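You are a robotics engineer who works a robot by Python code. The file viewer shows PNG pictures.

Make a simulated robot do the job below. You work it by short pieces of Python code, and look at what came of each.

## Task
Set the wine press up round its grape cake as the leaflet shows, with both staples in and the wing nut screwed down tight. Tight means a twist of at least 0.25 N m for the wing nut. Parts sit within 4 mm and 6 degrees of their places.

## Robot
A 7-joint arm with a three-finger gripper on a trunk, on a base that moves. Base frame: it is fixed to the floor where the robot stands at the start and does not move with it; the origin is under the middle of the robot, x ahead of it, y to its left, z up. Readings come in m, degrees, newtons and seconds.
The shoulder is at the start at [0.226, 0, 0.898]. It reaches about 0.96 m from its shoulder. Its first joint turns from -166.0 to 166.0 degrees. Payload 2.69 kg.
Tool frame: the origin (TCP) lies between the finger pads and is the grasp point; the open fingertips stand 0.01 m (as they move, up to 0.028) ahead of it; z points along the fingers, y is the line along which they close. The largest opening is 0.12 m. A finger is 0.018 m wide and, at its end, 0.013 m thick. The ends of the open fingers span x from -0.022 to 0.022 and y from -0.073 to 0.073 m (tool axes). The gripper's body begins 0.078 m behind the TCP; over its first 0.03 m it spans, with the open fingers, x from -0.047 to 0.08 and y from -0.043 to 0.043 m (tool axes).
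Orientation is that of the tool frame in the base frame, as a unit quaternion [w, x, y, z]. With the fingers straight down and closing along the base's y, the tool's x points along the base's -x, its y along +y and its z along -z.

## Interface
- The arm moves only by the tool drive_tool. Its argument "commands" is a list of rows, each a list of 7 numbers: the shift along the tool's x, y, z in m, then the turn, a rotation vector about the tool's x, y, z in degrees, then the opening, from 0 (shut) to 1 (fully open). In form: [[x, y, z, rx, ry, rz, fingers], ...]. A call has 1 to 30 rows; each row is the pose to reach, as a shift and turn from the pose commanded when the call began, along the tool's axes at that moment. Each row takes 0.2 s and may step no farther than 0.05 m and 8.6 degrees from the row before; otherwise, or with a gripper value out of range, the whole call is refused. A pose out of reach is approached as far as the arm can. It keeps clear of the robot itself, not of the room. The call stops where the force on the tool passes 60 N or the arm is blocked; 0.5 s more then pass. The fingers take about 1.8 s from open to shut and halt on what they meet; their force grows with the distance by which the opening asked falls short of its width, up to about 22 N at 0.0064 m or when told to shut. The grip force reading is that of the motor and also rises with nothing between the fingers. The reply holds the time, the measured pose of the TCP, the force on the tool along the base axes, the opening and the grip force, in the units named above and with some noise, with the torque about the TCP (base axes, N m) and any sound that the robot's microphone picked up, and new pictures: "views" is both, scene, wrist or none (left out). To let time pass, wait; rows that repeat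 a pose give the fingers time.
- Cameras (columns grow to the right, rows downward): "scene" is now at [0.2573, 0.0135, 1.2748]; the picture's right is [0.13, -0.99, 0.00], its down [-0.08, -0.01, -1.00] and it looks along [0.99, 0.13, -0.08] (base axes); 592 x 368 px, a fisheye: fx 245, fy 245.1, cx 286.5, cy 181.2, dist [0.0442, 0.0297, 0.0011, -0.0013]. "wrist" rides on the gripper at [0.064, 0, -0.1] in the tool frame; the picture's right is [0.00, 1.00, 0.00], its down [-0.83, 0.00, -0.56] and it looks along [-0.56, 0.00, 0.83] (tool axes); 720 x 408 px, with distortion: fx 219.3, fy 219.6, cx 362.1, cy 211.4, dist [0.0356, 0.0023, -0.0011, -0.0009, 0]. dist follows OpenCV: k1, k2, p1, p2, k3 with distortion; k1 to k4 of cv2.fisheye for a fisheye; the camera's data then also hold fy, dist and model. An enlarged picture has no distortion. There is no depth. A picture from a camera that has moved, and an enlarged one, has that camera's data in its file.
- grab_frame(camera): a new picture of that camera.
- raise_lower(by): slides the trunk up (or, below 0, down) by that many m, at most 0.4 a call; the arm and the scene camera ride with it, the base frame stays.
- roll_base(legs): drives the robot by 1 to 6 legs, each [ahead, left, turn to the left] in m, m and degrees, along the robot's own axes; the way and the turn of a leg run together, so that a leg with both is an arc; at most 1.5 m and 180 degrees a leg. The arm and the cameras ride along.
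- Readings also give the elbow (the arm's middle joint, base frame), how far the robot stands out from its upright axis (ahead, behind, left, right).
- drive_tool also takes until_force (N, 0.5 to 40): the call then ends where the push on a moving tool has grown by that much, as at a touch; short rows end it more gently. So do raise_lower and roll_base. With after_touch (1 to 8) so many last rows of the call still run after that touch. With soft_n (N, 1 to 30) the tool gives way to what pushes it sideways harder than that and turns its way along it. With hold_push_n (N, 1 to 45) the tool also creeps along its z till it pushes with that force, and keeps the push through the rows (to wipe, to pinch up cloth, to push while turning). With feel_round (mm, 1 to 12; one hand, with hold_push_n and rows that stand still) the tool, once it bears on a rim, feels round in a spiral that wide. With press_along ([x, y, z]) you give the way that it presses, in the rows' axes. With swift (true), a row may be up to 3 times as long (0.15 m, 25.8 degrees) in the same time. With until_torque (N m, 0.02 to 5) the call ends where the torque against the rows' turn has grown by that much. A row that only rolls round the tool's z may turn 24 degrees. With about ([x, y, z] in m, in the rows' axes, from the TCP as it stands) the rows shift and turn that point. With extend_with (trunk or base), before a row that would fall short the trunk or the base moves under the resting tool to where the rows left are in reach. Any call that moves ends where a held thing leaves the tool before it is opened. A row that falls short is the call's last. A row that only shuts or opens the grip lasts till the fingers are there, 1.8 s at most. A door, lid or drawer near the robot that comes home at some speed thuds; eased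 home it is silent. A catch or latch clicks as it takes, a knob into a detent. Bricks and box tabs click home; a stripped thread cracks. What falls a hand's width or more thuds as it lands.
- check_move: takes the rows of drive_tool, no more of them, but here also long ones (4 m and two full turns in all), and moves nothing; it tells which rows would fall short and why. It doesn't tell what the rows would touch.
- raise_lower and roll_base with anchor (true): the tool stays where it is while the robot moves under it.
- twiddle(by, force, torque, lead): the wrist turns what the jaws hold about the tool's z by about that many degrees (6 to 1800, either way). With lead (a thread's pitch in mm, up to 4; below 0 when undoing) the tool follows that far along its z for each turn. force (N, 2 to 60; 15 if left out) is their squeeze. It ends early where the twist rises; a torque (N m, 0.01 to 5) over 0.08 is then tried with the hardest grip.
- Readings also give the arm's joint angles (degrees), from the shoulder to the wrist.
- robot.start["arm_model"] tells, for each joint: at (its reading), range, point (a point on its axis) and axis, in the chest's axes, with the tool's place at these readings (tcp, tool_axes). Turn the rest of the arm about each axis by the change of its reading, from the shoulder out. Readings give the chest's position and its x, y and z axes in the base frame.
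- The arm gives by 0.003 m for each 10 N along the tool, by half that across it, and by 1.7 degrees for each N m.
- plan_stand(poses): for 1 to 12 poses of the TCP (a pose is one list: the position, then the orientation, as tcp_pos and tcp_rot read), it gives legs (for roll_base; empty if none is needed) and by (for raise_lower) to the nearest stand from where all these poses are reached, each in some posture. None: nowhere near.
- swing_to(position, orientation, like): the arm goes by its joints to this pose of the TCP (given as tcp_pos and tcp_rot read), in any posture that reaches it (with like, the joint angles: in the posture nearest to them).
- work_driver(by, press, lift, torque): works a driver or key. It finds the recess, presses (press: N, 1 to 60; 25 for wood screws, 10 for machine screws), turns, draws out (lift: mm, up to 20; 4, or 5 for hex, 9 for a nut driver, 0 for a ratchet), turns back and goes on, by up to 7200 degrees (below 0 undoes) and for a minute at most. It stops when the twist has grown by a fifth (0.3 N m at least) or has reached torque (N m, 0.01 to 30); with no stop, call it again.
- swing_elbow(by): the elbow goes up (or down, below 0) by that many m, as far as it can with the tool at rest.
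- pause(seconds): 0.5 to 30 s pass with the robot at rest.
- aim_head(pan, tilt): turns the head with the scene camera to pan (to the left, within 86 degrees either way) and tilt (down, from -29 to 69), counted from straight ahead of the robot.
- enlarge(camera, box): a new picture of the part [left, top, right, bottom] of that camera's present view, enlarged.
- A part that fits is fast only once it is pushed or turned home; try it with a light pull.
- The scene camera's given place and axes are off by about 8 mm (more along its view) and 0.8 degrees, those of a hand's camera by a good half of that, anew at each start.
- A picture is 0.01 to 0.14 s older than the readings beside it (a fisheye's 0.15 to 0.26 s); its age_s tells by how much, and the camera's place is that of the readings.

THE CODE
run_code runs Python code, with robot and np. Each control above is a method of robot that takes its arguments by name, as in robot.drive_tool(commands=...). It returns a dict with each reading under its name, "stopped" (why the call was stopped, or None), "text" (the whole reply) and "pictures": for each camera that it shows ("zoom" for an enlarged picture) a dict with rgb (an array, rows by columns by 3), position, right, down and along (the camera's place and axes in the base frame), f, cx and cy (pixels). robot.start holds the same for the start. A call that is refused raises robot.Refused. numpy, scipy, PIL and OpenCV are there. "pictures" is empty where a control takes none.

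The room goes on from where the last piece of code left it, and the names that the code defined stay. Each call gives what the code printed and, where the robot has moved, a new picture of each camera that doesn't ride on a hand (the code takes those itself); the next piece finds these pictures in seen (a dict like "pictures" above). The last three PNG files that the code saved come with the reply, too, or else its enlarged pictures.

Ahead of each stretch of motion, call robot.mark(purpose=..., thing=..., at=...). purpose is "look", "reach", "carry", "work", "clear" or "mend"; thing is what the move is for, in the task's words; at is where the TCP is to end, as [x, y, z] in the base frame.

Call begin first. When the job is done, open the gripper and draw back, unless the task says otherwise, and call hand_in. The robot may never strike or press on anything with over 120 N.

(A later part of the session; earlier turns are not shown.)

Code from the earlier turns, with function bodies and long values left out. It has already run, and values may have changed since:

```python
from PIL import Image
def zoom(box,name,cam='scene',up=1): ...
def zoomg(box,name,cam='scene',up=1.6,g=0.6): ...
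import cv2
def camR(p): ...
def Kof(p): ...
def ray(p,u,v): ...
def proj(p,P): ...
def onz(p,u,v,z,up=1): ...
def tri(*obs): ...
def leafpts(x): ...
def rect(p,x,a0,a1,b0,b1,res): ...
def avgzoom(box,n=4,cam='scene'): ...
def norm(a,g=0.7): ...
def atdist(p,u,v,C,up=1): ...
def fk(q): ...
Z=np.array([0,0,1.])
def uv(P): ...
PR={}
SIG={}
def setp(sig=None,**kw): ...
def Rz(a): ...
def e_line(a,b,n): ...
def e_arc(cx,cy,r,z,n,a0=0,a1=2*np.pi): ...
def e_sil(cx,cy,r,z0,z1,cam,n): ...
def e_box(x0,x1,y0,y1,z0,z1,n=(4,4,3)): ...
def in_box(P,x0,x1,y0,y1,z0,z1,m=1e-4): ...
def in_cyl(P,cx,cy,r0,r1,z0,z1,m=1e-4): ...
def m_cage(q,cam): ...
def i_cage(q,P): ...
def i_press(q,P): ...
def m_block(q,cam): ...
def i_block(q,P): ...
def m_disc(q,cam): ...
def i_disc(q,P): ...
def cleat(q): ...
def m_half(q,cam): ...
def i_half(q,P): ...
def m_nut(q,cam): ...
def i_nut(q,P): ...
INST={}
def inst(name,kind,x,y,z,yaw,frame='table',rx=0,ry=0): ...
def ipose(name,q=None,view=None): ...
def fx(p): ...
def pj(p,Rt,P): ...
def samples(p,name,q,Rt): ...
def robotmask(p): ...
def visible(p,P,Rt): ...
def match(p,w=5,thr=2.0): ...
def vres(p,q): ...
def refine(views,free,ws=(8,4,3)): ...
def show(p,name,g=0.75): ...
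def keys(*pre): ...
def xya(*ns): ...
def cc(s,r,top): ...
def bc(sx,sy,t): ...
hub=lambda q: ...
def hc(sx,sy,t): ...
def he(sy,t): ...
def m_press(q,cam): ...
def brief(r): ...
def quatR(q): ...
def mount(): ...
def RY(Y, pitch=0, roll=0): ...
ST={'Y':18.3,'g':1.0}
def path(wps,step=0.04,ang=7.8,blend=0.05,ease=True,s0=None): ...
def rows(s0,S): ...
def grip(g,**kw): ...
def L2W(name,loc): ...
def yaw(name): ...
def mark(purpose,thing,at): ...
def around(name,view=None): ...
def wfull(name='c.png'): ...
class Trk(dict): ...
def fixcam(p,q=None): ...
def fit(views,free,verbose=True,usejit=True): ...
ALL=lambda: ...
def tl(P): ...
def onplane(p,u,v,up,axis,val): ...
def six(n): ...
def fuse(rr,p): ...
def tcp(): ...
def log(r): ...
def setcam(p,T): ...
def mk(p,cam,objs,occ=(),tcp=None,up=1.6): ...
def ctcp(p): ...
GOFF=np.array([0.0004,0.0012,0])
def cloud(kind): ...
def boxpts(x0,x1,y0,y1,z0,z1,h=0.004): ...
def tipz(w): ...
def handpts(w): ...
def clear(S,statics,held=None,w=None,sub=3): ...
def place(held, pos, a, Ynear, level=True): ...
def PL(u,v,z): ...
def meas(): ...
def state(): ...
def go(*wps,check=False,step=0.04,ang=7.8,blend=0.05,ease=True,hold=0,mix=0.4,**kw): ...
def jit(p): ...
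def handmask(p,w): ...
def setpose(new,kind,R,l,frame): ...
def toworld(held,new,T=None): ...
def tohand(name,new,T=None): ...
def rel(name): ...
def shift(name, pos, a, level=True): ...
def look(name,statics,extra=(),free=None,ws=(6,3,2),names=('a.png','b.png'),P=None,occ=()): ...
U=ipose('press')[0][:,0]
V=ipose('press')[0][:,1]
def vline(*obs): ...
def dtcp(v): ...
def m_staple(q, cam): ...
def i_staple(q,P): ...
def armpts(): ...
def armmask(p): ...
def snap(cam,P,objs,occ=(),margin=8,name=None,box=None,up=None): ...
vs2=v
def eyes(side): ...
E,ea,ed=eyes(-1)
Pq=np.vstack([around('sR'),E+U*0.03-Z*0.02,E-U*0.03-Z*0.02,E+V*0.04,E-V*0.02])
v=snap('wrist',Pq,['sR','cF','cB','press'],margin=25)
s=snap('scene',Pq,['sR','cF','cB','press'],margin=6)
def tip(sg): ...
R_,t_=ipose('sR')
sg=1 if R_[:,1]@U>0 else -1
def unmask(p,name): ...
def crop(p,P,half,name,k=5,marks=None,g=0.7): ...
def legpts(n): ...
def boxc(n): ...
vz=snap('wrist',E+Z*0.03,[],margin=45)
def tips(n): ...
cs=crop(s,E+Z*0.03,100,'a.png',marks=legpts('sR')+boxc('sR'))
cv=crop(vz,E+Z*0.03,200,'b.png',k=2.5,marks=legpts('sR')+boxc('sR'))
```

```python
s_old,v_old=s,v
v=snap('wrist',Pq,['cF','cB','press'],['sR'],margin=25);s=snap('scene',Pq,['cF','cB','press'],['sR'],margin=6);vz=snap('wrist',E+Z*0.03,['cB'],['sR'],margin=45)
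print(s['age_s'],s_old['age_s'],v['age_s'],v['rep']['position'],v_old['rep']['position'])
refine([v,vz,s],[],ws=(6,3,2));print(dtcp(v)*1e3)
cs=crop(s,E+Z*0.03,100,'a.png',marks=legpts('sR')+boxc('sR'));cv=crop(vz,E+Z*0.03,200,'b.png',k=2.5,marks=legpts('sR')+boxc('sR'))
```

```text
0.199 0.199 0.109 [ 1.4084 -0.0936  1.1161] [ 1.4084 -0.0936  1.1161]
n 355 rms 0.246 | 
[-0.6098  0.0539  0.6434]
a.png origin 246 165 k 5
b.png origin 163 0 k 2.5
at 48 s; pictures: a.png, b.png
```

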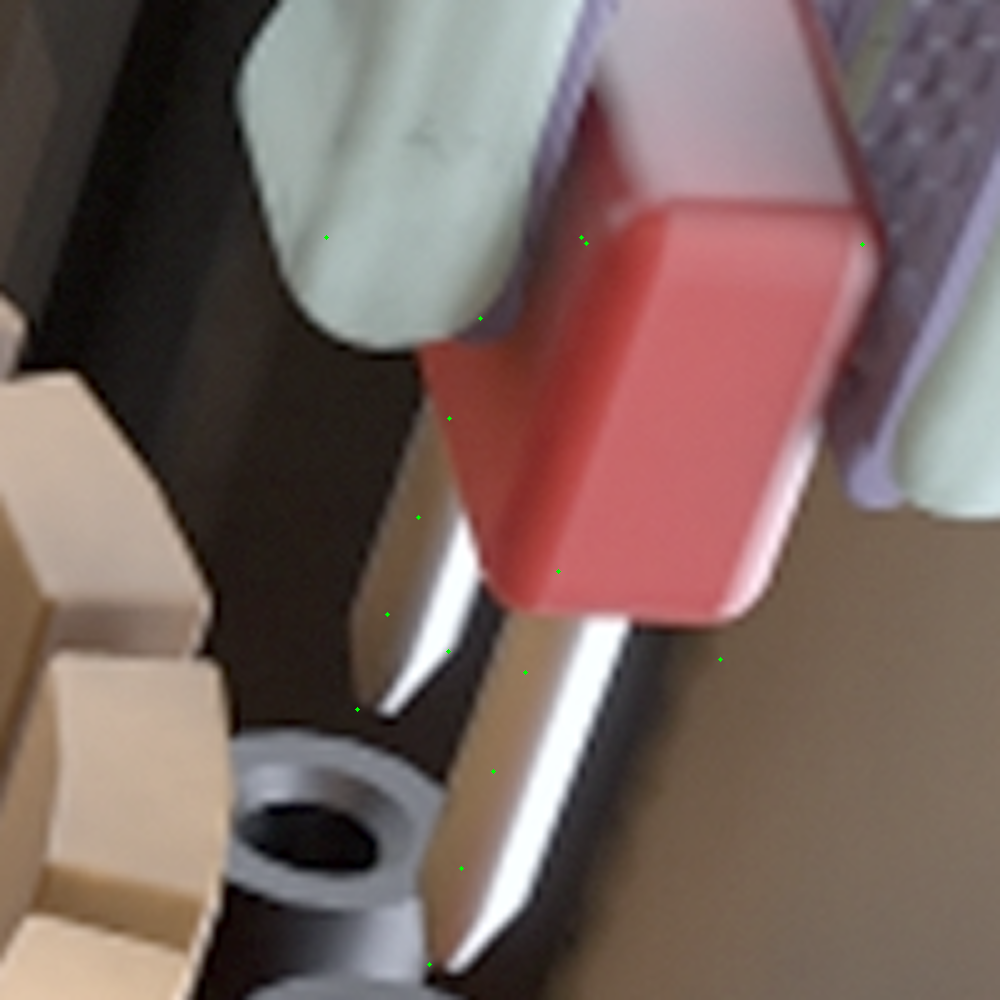

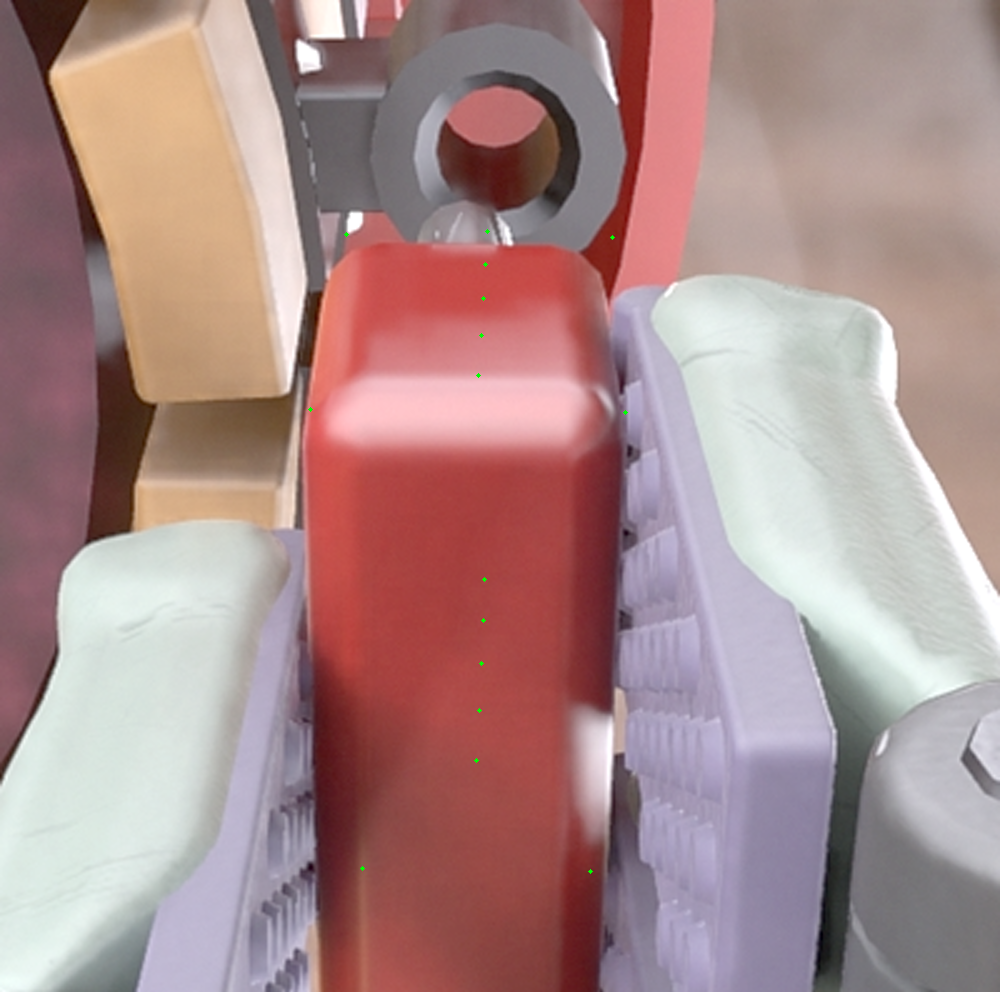

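```python
def settle():
    r=robot.pause(seconds=0.5);ST['r']=r;brief(r)
settle();toworld('HS','sR')
v=snap('wrist',Pq,['cF','cB','press'],['sR'],margin=25);s=snap('scene',Pq,['cF','cB','press'],['sR'],margin=6);vz=snap('wrist',E+Z*0.03,['cB'],['sR'],margin=45)
refine([v,vz,s],[],ws=(6,3,2));print(dtcp(v)*1e3)
toworld('HS','sR',ctcp(v));rel('sR')
cs=crop(s,E+Z*0.03,100,'a.png',marks=legpts('sR')+boxc('sR'));cv=crop(vz,E+Z*0.03,200,'b.png',k=2.5,marks=legpts('sR')+boxc('sR'))
```

```text
t=48.0 pos=[1.3477, -0.1157, 1.0159] F=[0.3, -0.4, 0.7] T=[0.02, -0.02, 0.02] w=0.0153 gf=21.8 q=[-21.9, 111.9, 84.0, 74.6, 70.1, 101.0, -55.7] elbow=[1.0473, 0.0762, 1.1689] stopped=None
   ['mean force: [0.05, -0.21, -0.54]']
n 358 rms 0.258 | 
[-0.7611  0.1971  0.7098]
sR in press axes: uvz(mm) [ -1.6 -92.3 197.3] yaw 88.54 lean to u,v [-0.07  0.06]
a.png origin 251 165 k 5
b.png origin 167 0 k 2.5
at 48 s; pictures: scene, a.png, b.png
```

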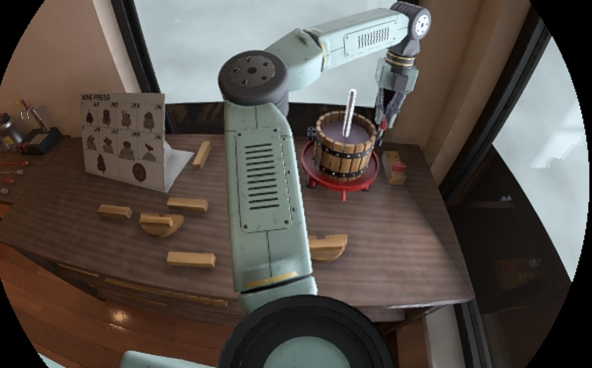

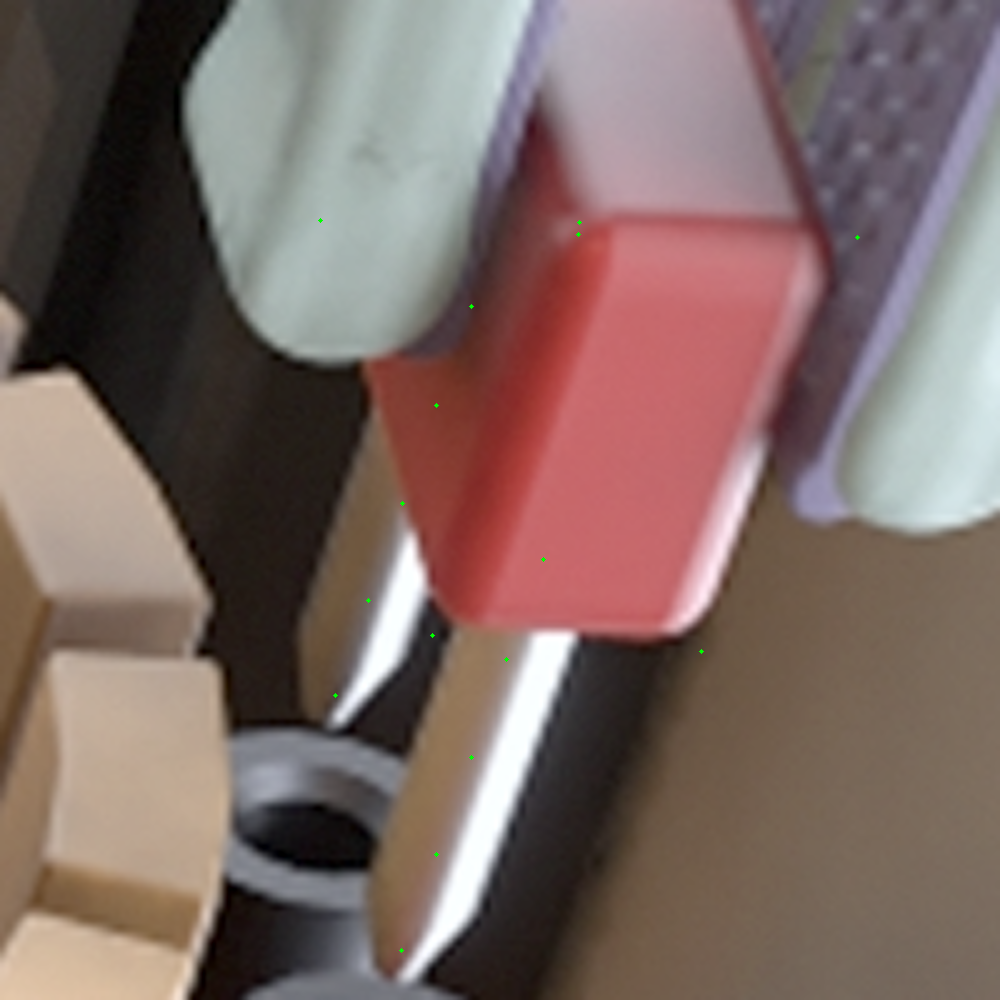

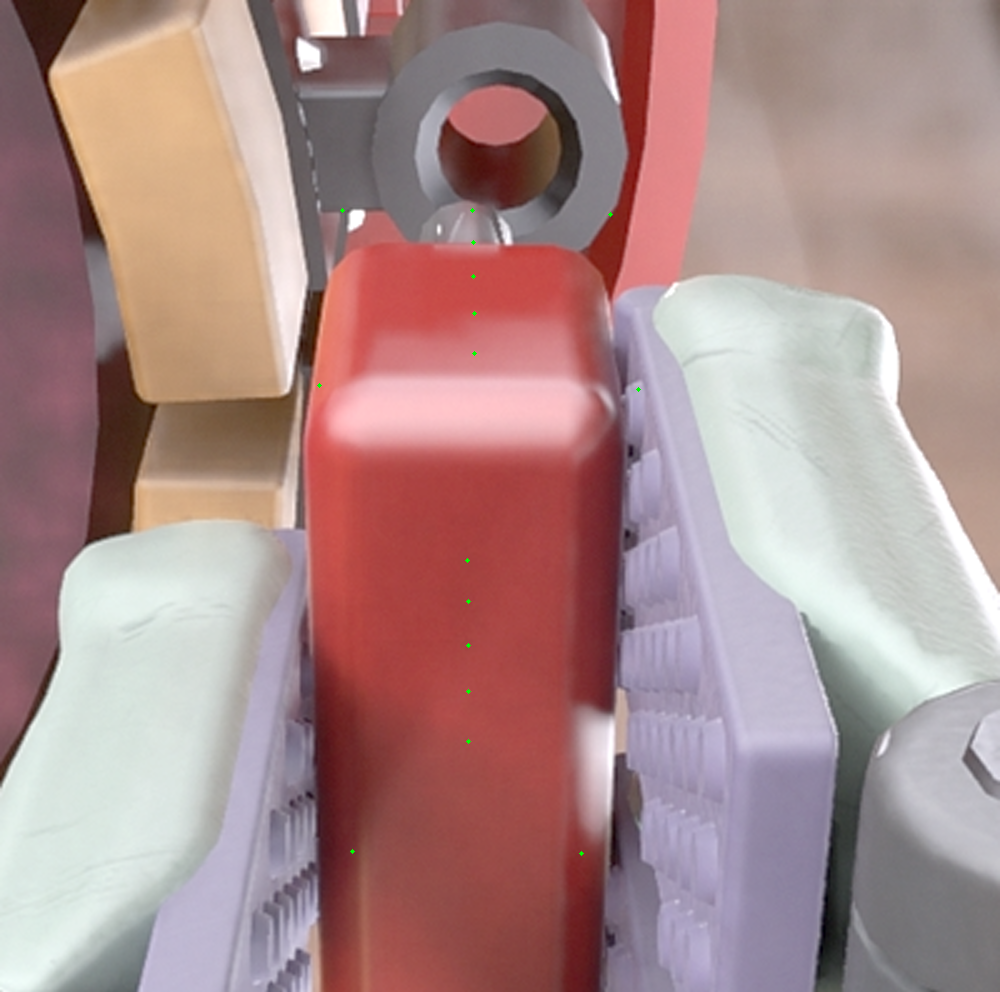

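```python
SIG['sR.rx']=SIG['sR.ry']=SIG['sR.a']=np.radians(0.6)
s['pts']=[('sR',tip(sg),*cs(330,720)),('sR',tip(-sg),*cs(398,978))];s['psig']=1
vz['pts']=[('sR',lambda q:[0,sg*0.012,-0.021],*cv(467,252)),('sR',lambda q:[0,sg*(q['s_l']/2-0.0007),q['s_h']-0.0007],*cv(462,415))]
v['pts']=[]
refine([v,vz,s],six('sR')+['s_leg'],ws=(2,));rel('sR');tips('sR')
for p in (vz,s): print(vres(p,PR)[-2*len(p['pts']):])
tohand('sR','HS',ctcp(v))
T=L2W('sR',[0,0,-PR['s_leg']]);d=E-T;print(d*1e3)
mark('carry','staple',state()[:3]+d-Z*0.016)
ST['cmd']=None
r=go(dict(d=[d[0],d[1],d[2]+0.003]),step=0.003,ease=False,hold=2)
toworld('HS','sR')
v=snap('wrist',Pq,['cF','cB','press'],['sR'],margin=25);s=snap('scene',Pq,['cF','cB','press'],['sR'],margin=6)
refine([v,s],[],ws=(6,3,2));print(dtcp(v)*1e3)
toworld('HS','sR',ctcp(v));rel('sR');tips('sR')
cs=crop(s,E+Z*0.01,100,'a.png',marks=legpts('sR')+boxc('sR'))
```

```text
n 370 rms 0.261 | sR.x=1348.2±0.3, sR.y=-114.9±0.2, sR.z=196.4±0.6, sR.a=108.06°±0.48, sR.rx=-0.43°±0.28, sR.ry=-0.17°±0.30, s_leg=26.2±0.7
sR in press axes: uvz(mm) [ -2.9 -91.8 196.4] yaw 88.72 lean to u,v [-0.01  0.46]
tip [-14.8499 -91.7051 170.1732]
tip [  9.1441 -92.2411 170.1834]
[ 0.0006 -0.0025  0.2114  0.0693]
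[-0.1239  0.2055 -0.2162 -0.2757]
[ 3.2573 -1.042  -8.4171]
t=49.1 pos=[1.3516, -0.1174, 1.0109] F=[0.4, -0.5, -0.6] T=[0.01, 0.0, -0.02] w=0.0153 gf=22.2 q=[-21.3, 111.4, 84.5, 74.2, 70.6, 100.5, -55.6] elbow=[1.0517, 0.0691, 1.1672] stopped=None
   ['mean force: [-0.01, 0.2, -0.23]', "joints allow a turn about the tool's z of: [230.0, -120.0]"]
   at [  1.3516  -0.1168   1.0106 198.1903   0.1169   0.1145] err [ 0.7 -1.1 -0.4  0.   0.1  0. ]
n 309 rms 0.257 | 
[-0.5768  0.0537  0.2865]
sR in press axes: uvz(mm) [  0.4 -95.3 190.2] yaw 88.7 lean to u,v [-0.11  0.47]
tip [-11.5444 -95.2621 163.9126]
tip [ 12.4494 -95.808  163.9648]
a.png origin 230 223 k 5
at 49 s; pictures: scene, a.png
```

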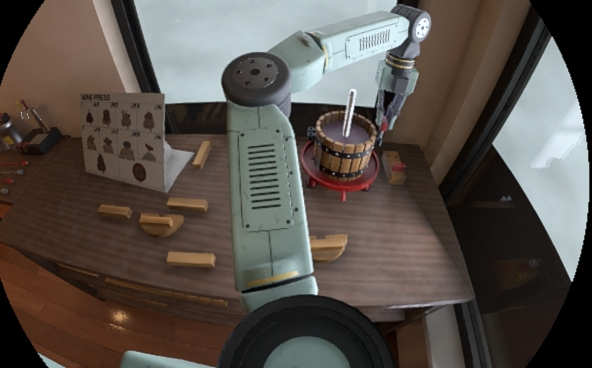

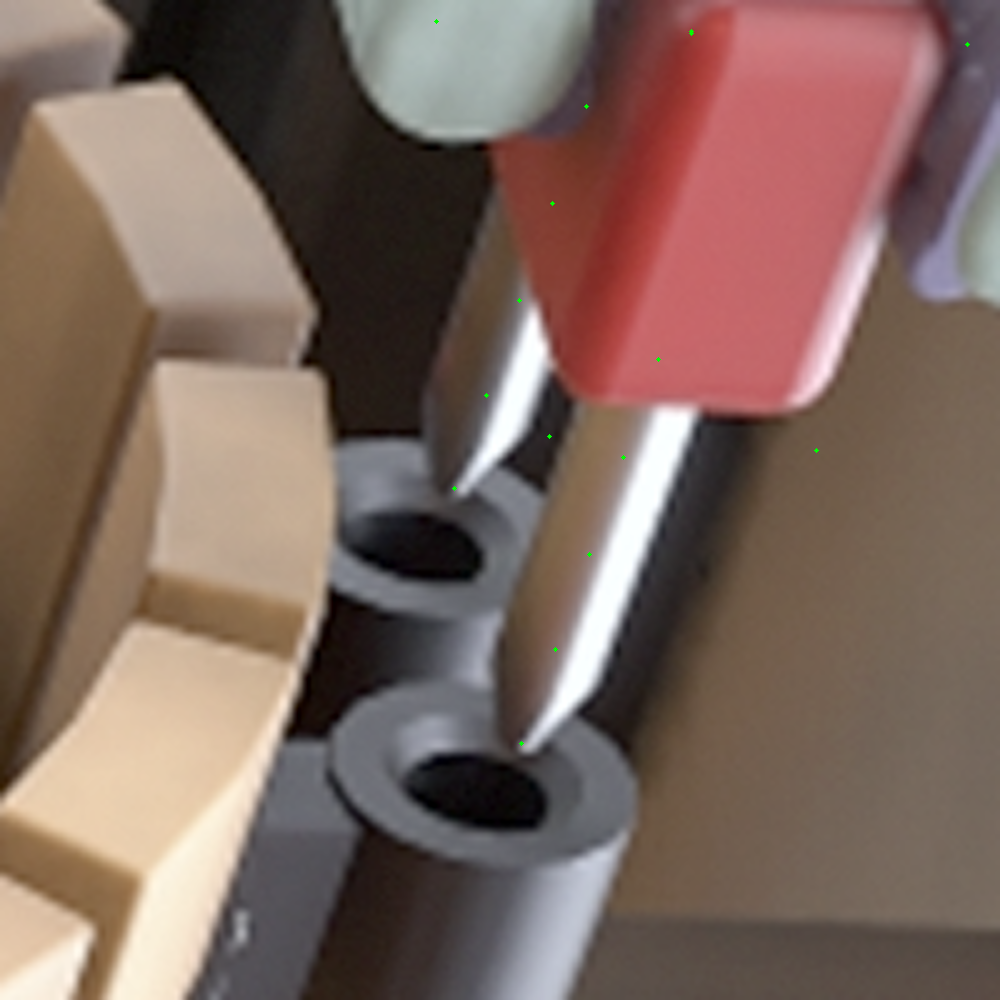

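```python
r=go(dict(d=V*0.0011-U*0.0004-Z*0.004,b=0.001),dict(d=-Z*0.0135),step=0.004,ease=False,hold=2,until_force=6)
toworld('HS','sR')
v=snap('wrist',Pq,['cF','cB','press'],['sR'],margin=25);s=snap('scene',Pq,['cF','cB','press'],['sR'],margin=6)
refine([v,s],[],ws=(6,3,2));print(dtcp(v)*1e3)
toworld('HS','sR',ctcp(v));rel('sR');tips('sR')
show(v,'a.png');show(s,'b.png')
```

```text
t=50.7 pos=[1.3501, -0.1155, 0.9911] F=[-0.1, 0.0, 0.3] T=[0.01, 0.02, -0.01] w=0.0153 gf=21.9 q=[-22.1, 109.3, 84.5, 76.3, 72.3, 99.5, -56.5] elbow=[1.053, 0.0779, 1.1547] stopped=None
   ['mean force: [0.08, 0.21, 0.13]', "joints allow a turn about the tool's z of: [230.0, -120.0]"]
   at [  1.35    -0.1146   0.9914 198.1703  -0.0424   0.0692] err [-0.4  0.6 -1.9 -0.  -0.1 -0. ]
n 261 rms 0.241 | 
[ 0.0126 -0.2669  0.8197]
sR in press axes: uvz(mm) [  0.  -93.2 171.5] yaw 88.68 lean to u,v [0.02 0.45]
tip [-11.9833 -93.1412 145.3141]
tip [ 12.0104 -93.6926 145.3094]
at 51 s; pictures: scene, a.png, b.png
```

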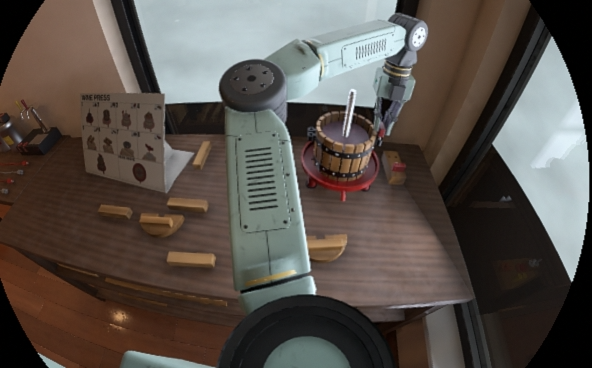

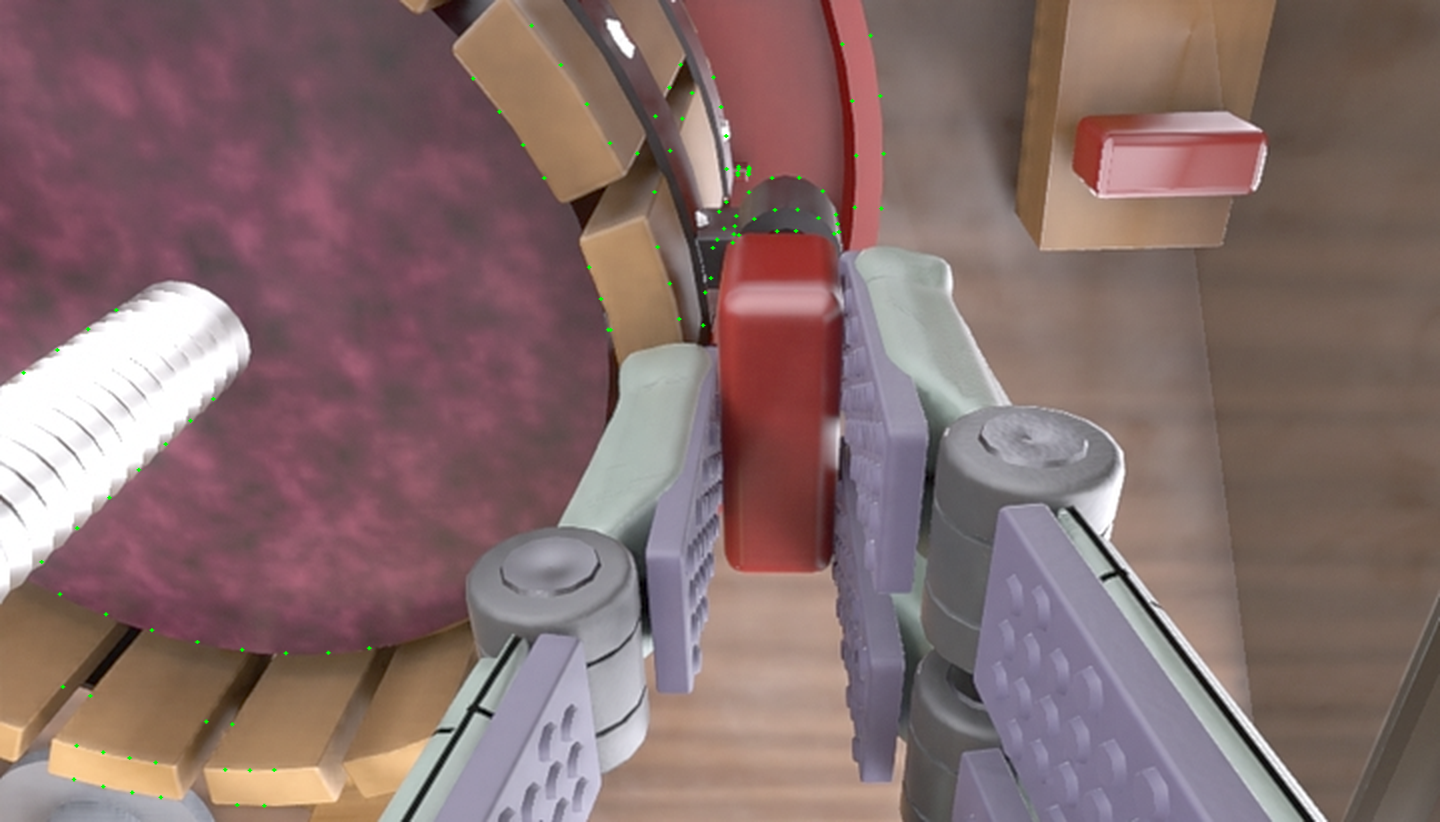

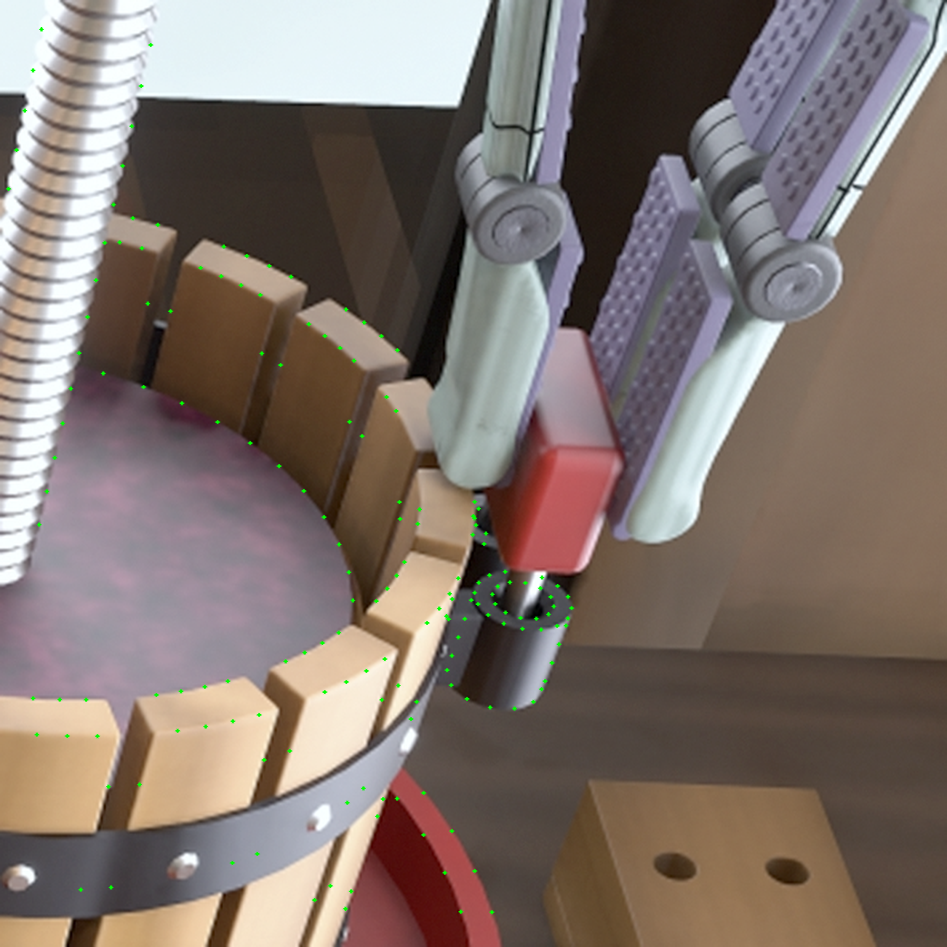

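```python
mark('clear','staple',state()[:3])
r=grip(0.24)
inst('sR','staple',E[0],E[1],E[2]-PR['zt'],ea+90)
v=snap('wrist',Pq,['sR','cF','cB','press'],margin=25);s=snap('scene',Pq,['sR','cF','cB','press'],margin=6)
refine([v,s],['sR.x','sR.y','sR.z'],ws=(6,3,2));rel('sR')
show(v,'a.png');show(s,'b.png')
```

```text
t=52.1 pos=[1.3501, -0.1155, 0.9911] F=[-0.3, 1.0, 0.6] T=[0.04, -0.02, 0.0] w=0.0283 gf=0.0 q=[-22.1, 109.3, 84.5, 76.2, 72.3, 99.5, -56.5] elbow=[1.053, 0.0779, 1.1547] stopped=None
   ['mean force: [0.01, 0.12, -0.01]', "joints allow a turn about the tool's z of: [230.0, -120.0]"]
n 298 rms 0.281 | sR.x=1352.4±0.3, sR.y=-116.5±0.2, sR.z=161.6±0.3
sR in press axes: uvz(mm) [  0.6 -94.7 161.6] yaw 88.48 lean to u,v [0. 0.]
at 52 s; pictures: scene, a.png, b.png
```

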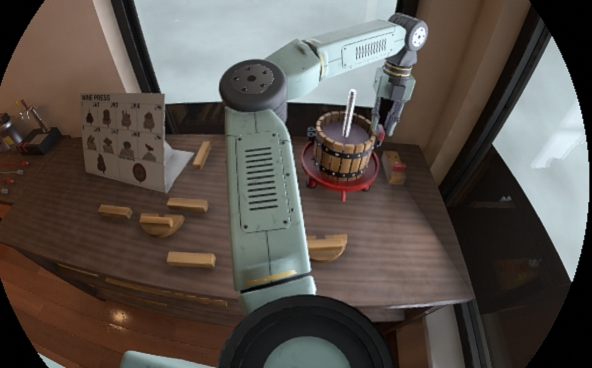

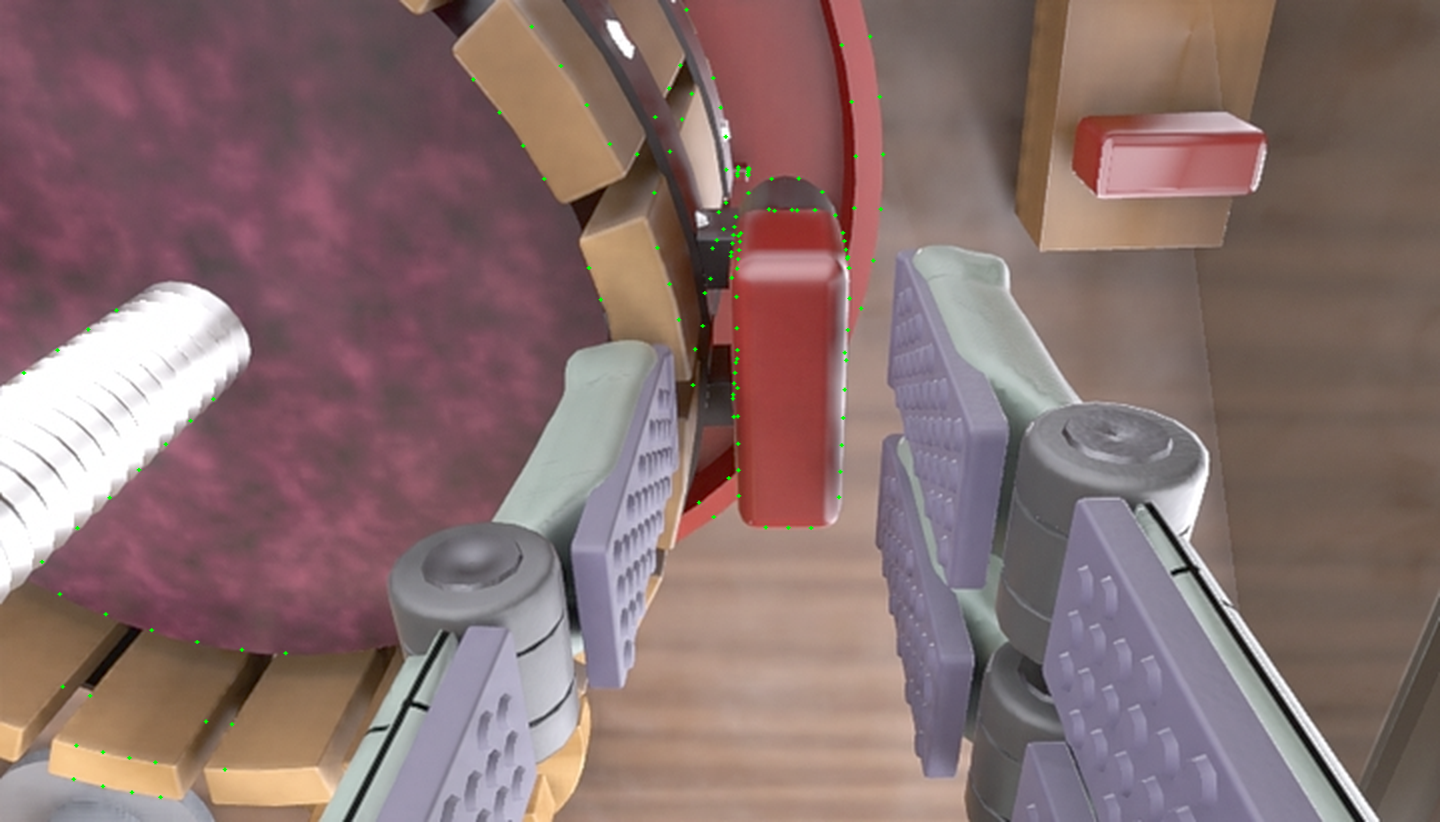

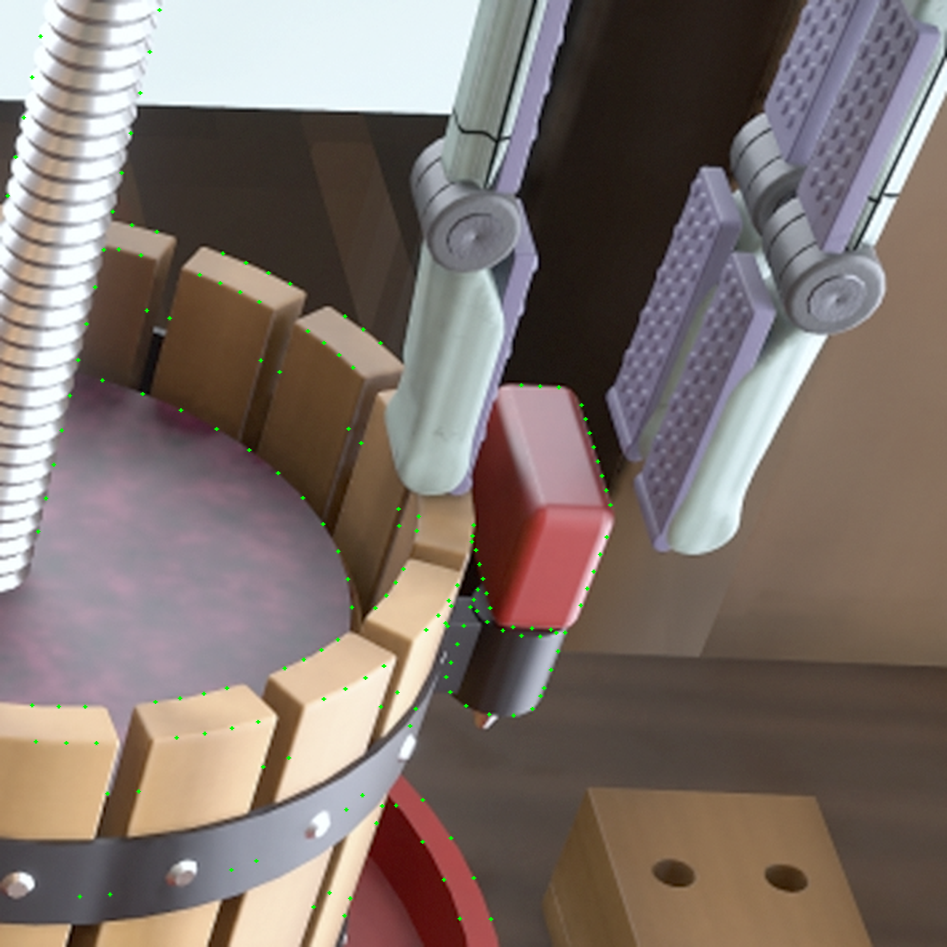

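```python
Yg=yaw('s1')+90
G=L2W('s1',[0,0,PR['s_h']-0.0125+0.027])-RY(Yg)@GOFF
wp=[dict(d=[0,0,0.03],b=0.012,pitch=0,roll=0),dict(p=G+[0,0,0.155]+V*0.015,Y=140,g=0.28,b=0.05),dict(p=G+[0,0,0.024],Y=Yg)]
S=go(*wp,check=True);clear(S,['press','cF','cB','sR','s1'])
mark('reach','second staple',G)
r=go(*wp,hold=1)
v=snap('wrist',np.vstack([around('press')[:120:3],PL(0.09,-0.215,0.06),PL(-0.02,-0.215,0.06)]),['s1','press','hB'],['cF','cB'])
refine([v,vs2],xya('s1'),ws=(6,3,2));rel('s1');print('true-fused tcp',dtcp(v)*1e3)
show(v,'a.png')
A=armpts();d=(A[5]-A[4])/np.linalg.norm(A[5]-A[4]);o=PL(0,0,0.29)-A[4];print('forearm axis to spindle top',np.linalg.norm(o-d*(o@d)),o-d*(o@d))
```

```text
14 every row is in reach
press hand [26, 45, 50, 50, 50, 50, 50, 50, 50, 50, 50, 50, 50, 50, 50]
cF hand [1, 20, 29, 29, 32, 38, 46, 50, 50, 50, 50, 50, 50, 49, 47]
cB hand [1, 20, 29, 29, 31, 36, 43, 48, 50, 50, 50, 50, 50, 48, 46]
sR hand [7, 18, 25, 23, 22, 22, 25, 31, 38, 48, 50, 50, 41, 40, 41]
s1 hand [50, 50, 50, 50, 50, 50, 50, 50, 50, 50, 50, 50, 30, 18, 15]
t=55.4 pos=[1.3831, -0.2047, 0.8802] F=[0.4, 1.3, -0.2] T=[-0.01, 0.02, -0.02] w=0.0343 gf=0.0 q=[-9.7, 97.8, 87.8, 71.9, 83.3, 94.6, 25.9] elbow=[1.1021, 0.0222, 1.0852] stopped=None
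   ["joints allow a turn about the tool's z of: [140.0, -200.0]"]
   at [  1.3832  -0.2036   0.8809 109.8059  -0.1431  -0.0126] err [-1.   1.2 -0.9  0.2 -0.1 -0. ]
n 173 rms 0.336 | s1.x=1382.5±0.3, s1.y=-205.9±0.4, s1.a=19.84°±0.84
s1 in press axes: uvz(mm) [  -0.7 -189.    35.8] yaw 0.51 lean to u,v [0. 0.]
true-fused tcp [-0.2768 -0.0821 -0.3667]
forearm axis to spindle top 0.08839948064029303 [ 0.0592  0.0571 -0.0323]
at 55 s; pictures: scene, a.png
```

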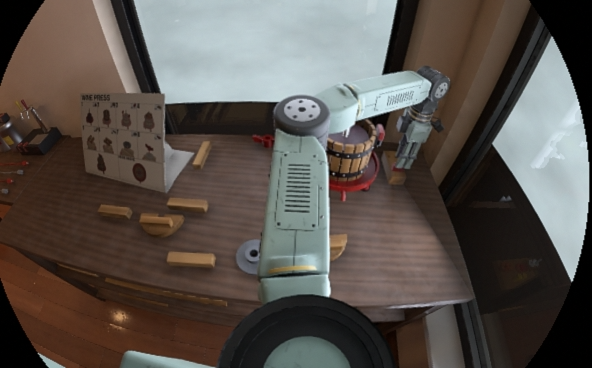

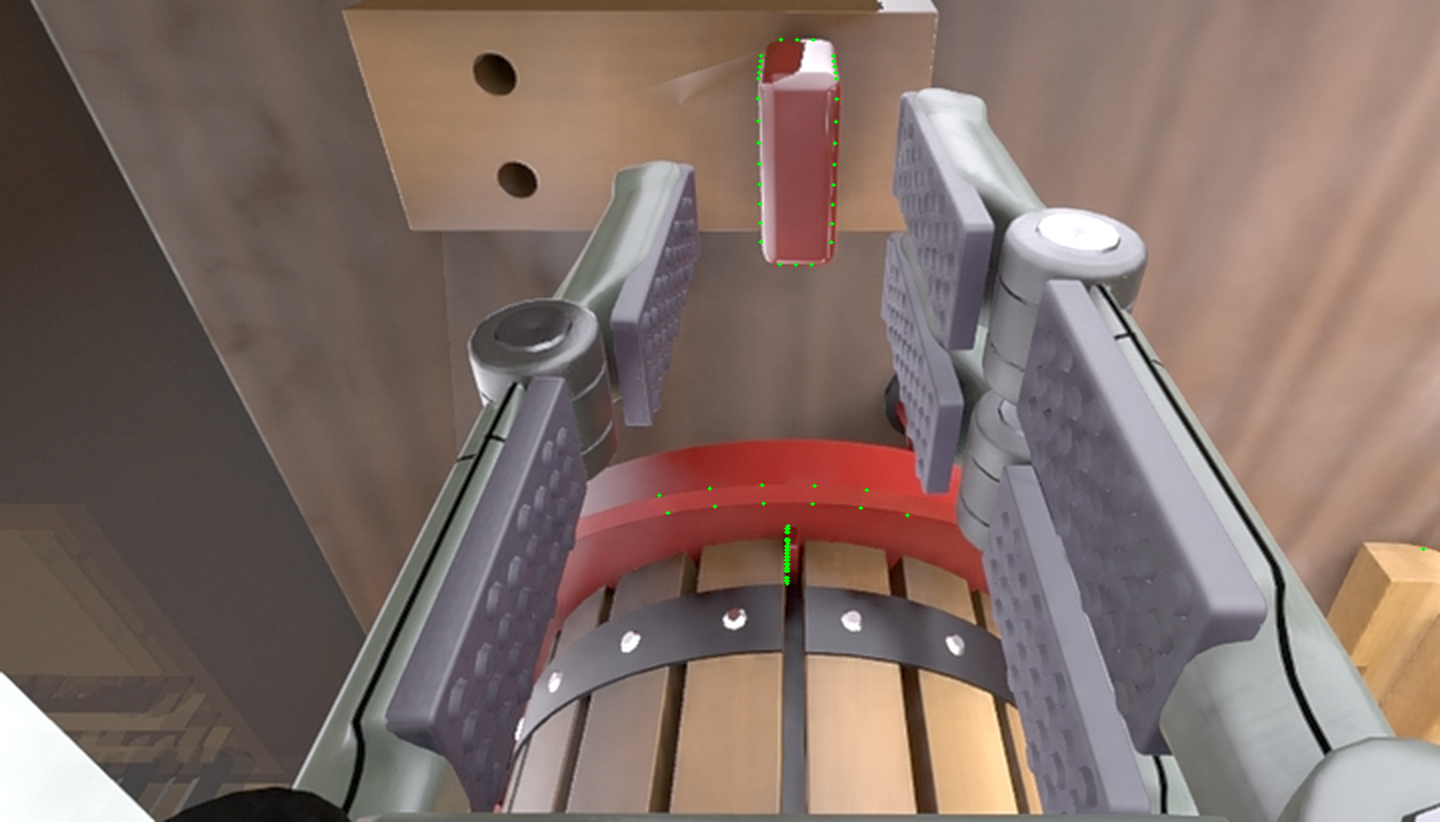

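```python
Yg=109.7
G=L2W('s1',[0,0,PR['s_h']-0.0125+0.027])-RY(Yg)@GOFF-dtcp(v)
r=go(dict(p=G,Y=Yg,pitch=0,roll=0,g=0.24),step=0.014)
r=grip(0)
v=snap('wrist',np.vstack([around('press')[:120:3],PL(0.09,-0.215,0.06),PL(-0.02,-0.215,0.06)]),['press','hB'],['cF','cB'])
HSo={k:PR[k] for k in six('HS')};print(HSo)
tohand('s1','HS')
for k in ('HS.y','HS.a','HS.rx'): PR[k]=HSo[k]
print([PR[k] for k in six('HS')])
E,ea,ed=eyes(1)
mark('carry','second staple',place('HS',E+Z*0.01,ea+90,199,level=False)['p'])
end=place('HS',E+Z*0.033,ea+90,199,level=False)
r=go(dict(d=[0,0,0.034]),step=0.013,ease=False)
wp=[dict(p=PL(-0.02,-0.175,0.262),Y=125,b=0.05),dict(p=PL(-0.115,-0.02,0.285),Y=165,b=0.08),dict(p=end['p']+V*0.004-U*0.012+Z*0.04,Y=end['Y']-2,b=0.025),end]
S=go(*wp,check=True);clear(S,['press','cF','cB','sR'],'HS',0.015);print(np.round(((S[:,:3]-PL(0,0,0.065))@ipose('press')[0])*1e3))
```

```text
t=56.2 pos=[1.3852, -0.2051, 0.8566] F=[0.4, 0.2, 0.2] T=[-0.02, 0.0, 0.01] w=0.0281 gf=0.0 q=[-9.7, 96.0, 89.2, 72.5, 84.5, 92.8, 25.6] elbow=[1.1025, 0.0218, 1.0714] stopped=None
   ["joints allow a turn about the tool's z of: [140.0, -200.0]"]
   at [  1.3839  -0.2046   0.8566 109.8254  -0.1359   0.042 ] err [ 0.2  0.5 -1.5  0.1 -0.1  0. ]
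t=57.2 pos=[1.3849, -0.2053, 0.8566] F=[0.2, -0.3, 0.5] T=[0.0, 0.01, 0.0] w=0.015 gf=21.6 q=[-9.7, 96.0, 89.2, 72.6, 84.5, 92.7, 25.5] elbow=[1.1025, 0.0218, 1.0714] stopped=None
   ['mean force: [-0.15, 0.06, 0.14]', "joints allow a turn about the tool's z of: [140.0, -200.0]"]
{'HS.x': -0.001229643662727566, 'HS.y': 0.0007184156150524797, 'HS.z': -0.03919210489760158, 'HS.a': -1.5739497785749694, 'HS.rx': 0.0064225906629370045, 'HS.ry': 0.0006876013109291776}
[-0.000499526175483389, 0.0007184156150524797, -0.039357435943172814, -1.5739497785749694, 0.0064225906629370045, 0.001742335992331962]
t=58.2 pos=[1.3825, -0.2063, 0.8911] F=[-0.6, -0.1, 0.1] T=[-0.01, -0.02, 0.0] w=0.015 gf=22.1 q=[-9.6, 98.6, 87.4, 71.9, 82.6, 95.2, 25.6] elbow=[1.1014, 0.0217, 1.0892] stopped=None
   ["joints allow a turn about the tool's z of: [140.0, -200.0]"]
   at [  1.3821  -0.2056   0.8912 109.8283  -0.0765  -0.005 ] err [-1.7 -0.8 -0.4  0.1 -0.  -0. ]
16 every row is in reach
press hand [50, 50, 50, 50, 50, 50, 50, 50, 50, 50, 50, 44, 31, 33, 50, 49, 47]
press held [50, 50, 50, 50, 50, 50, 50, 50, 50, 50, 50, 47, 45, 50, 50, 46, 43]
cF hand [50, 50, 50, 50, 50, 50, 50, 50, 50, 50, 50, 50, 50, 50, 43, 28, 25]
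cF held [50, 50, 50, 50, 50, 50, 50, 50, 50, 50, 50, 50, 50, 49, 32, 19, 16]
cB hand [50, 50, 50, 50, 50, 50, 50, 50, 50, 50, 50, 50, 50, 50, 43, 28, 25]
cB held [50, 50, 50, 50, 50, 50, 50, 50, 50, 50, 50, 50, 50, 50, 32, 19, 16]
sR hand [42, 48, 50, 50, 50, 50, 50, 50, 50, 50, 50, 50, 50, 50, 50, 50, 50]
[[   0. -189.   45.]
 [  -2. -187.   63.]
 [  -7. -184.  100.]
 [ -12. -180.  137.]
 [ -19. -174.  173.]
 [ -33. -153.  197.]
 [ -50. -126.  204.]
 [ -68.  -97.  209.]
 [ -83.  -69.  212.]
 [ -91.  -41.  215.]
 [ -91.  -13.  216.]
 [ -81.   15.  216.]
 [ -61.   42.  214.]
 [ -37.   70.  212.]
 [ -13.   95.  202.]
 [  -4.   95.  180.]
 [  -1.   94.  169.]]
at 58 s; pictures: scene, 487_zoom.png
```

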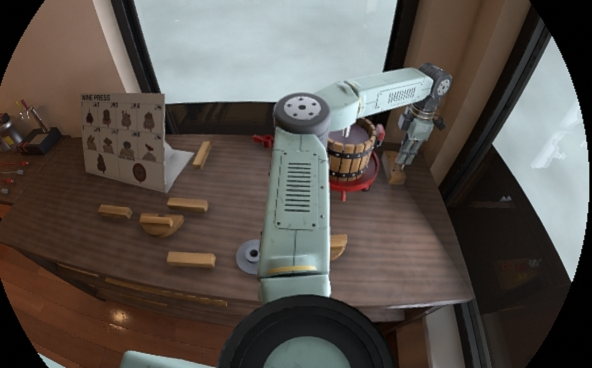

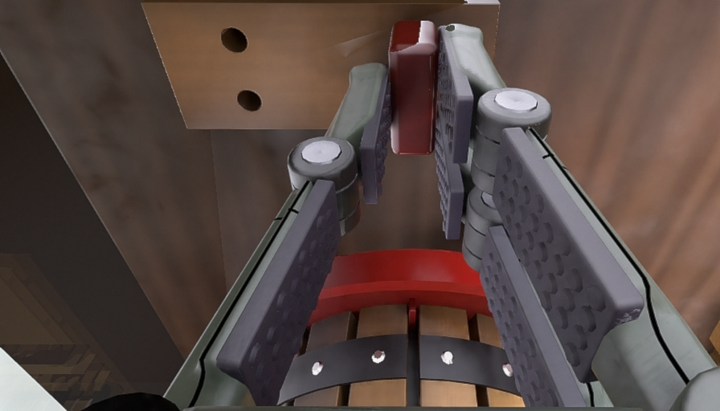

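```python
r=go(*wp,hold=2)
toworld('HS','sL')
Pq=np.vstack([around('sL'),E+U*0.03-Z*0.02,E-U*0.03-Z*0.02,E-V*0.04,E+V*0.02])
v=snap('wrist',Pq,['cF','cB','press'],['sL'],margin=25);s=snap('scene',Pq,['cF','cB','press'],['sL'],margin=6);vz=snap('wrist',E+Z*0.03,['cB'],['sL'],margin=45)
refine([v,vz,s],[],ws=(8,4,2));print(dtcp(v)*1e3)
toworld('HS','sL',ctcp(v));rel('sL');tips('sL');print('eyes',(E-PL(0,0,0))@ipose('press')[0]*1e3)
cs=crop(s,E+Z*0.01,100,'a.png',marks=legpts('sL')+boxc('sL'));cv=crop(vz,E+Z*0.03,200,'b.png',k=2.5,marks=legpts('sL')+boxc('sL'));show(s,'c.png')
```

```text
t=62.0 pos=[1.2898, 0.0596, 1.0148] F=[-0.2, -0.2, 0.1] T=[0.0, 0.01, -0.02] w=0.015 gf=21.7 q=[-44.6, 111.0, 80.7, 82.3, 70.1, 101.3, -41.0] elbow=[0.9526, 0.1652, 1.1691] stopped=None
   ['mean force: [0.38, -0.09, -0.55]', "joints allow a turn about the tool's z of: [210.0, -130.0]"]
   at [  1.2899   0.0599   1.0142 197.938    0.1151  -0.0734] err [ 1.8 -1.4 -1.4 -0.1  0.1 -0.1]
n 309 rms 0.252 | 
[0.6972 0.3667 0.8711]
sL in press axes: uvz(mm) [  1.3  91.9 194.2] yaw 88.49 lean to u,v [-0.22  0.24]
tip [-10.5705  92.0978 167.9312]
tip [ 13.421   91.4662 168.0258]
eyes [ -0.7274  93.6053 161.7612]
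a.png origin 167 218 k 5
b.png origin 159 6 k 2.5
at 62 s; pictures: scene, a.png, b.png, c.png
```

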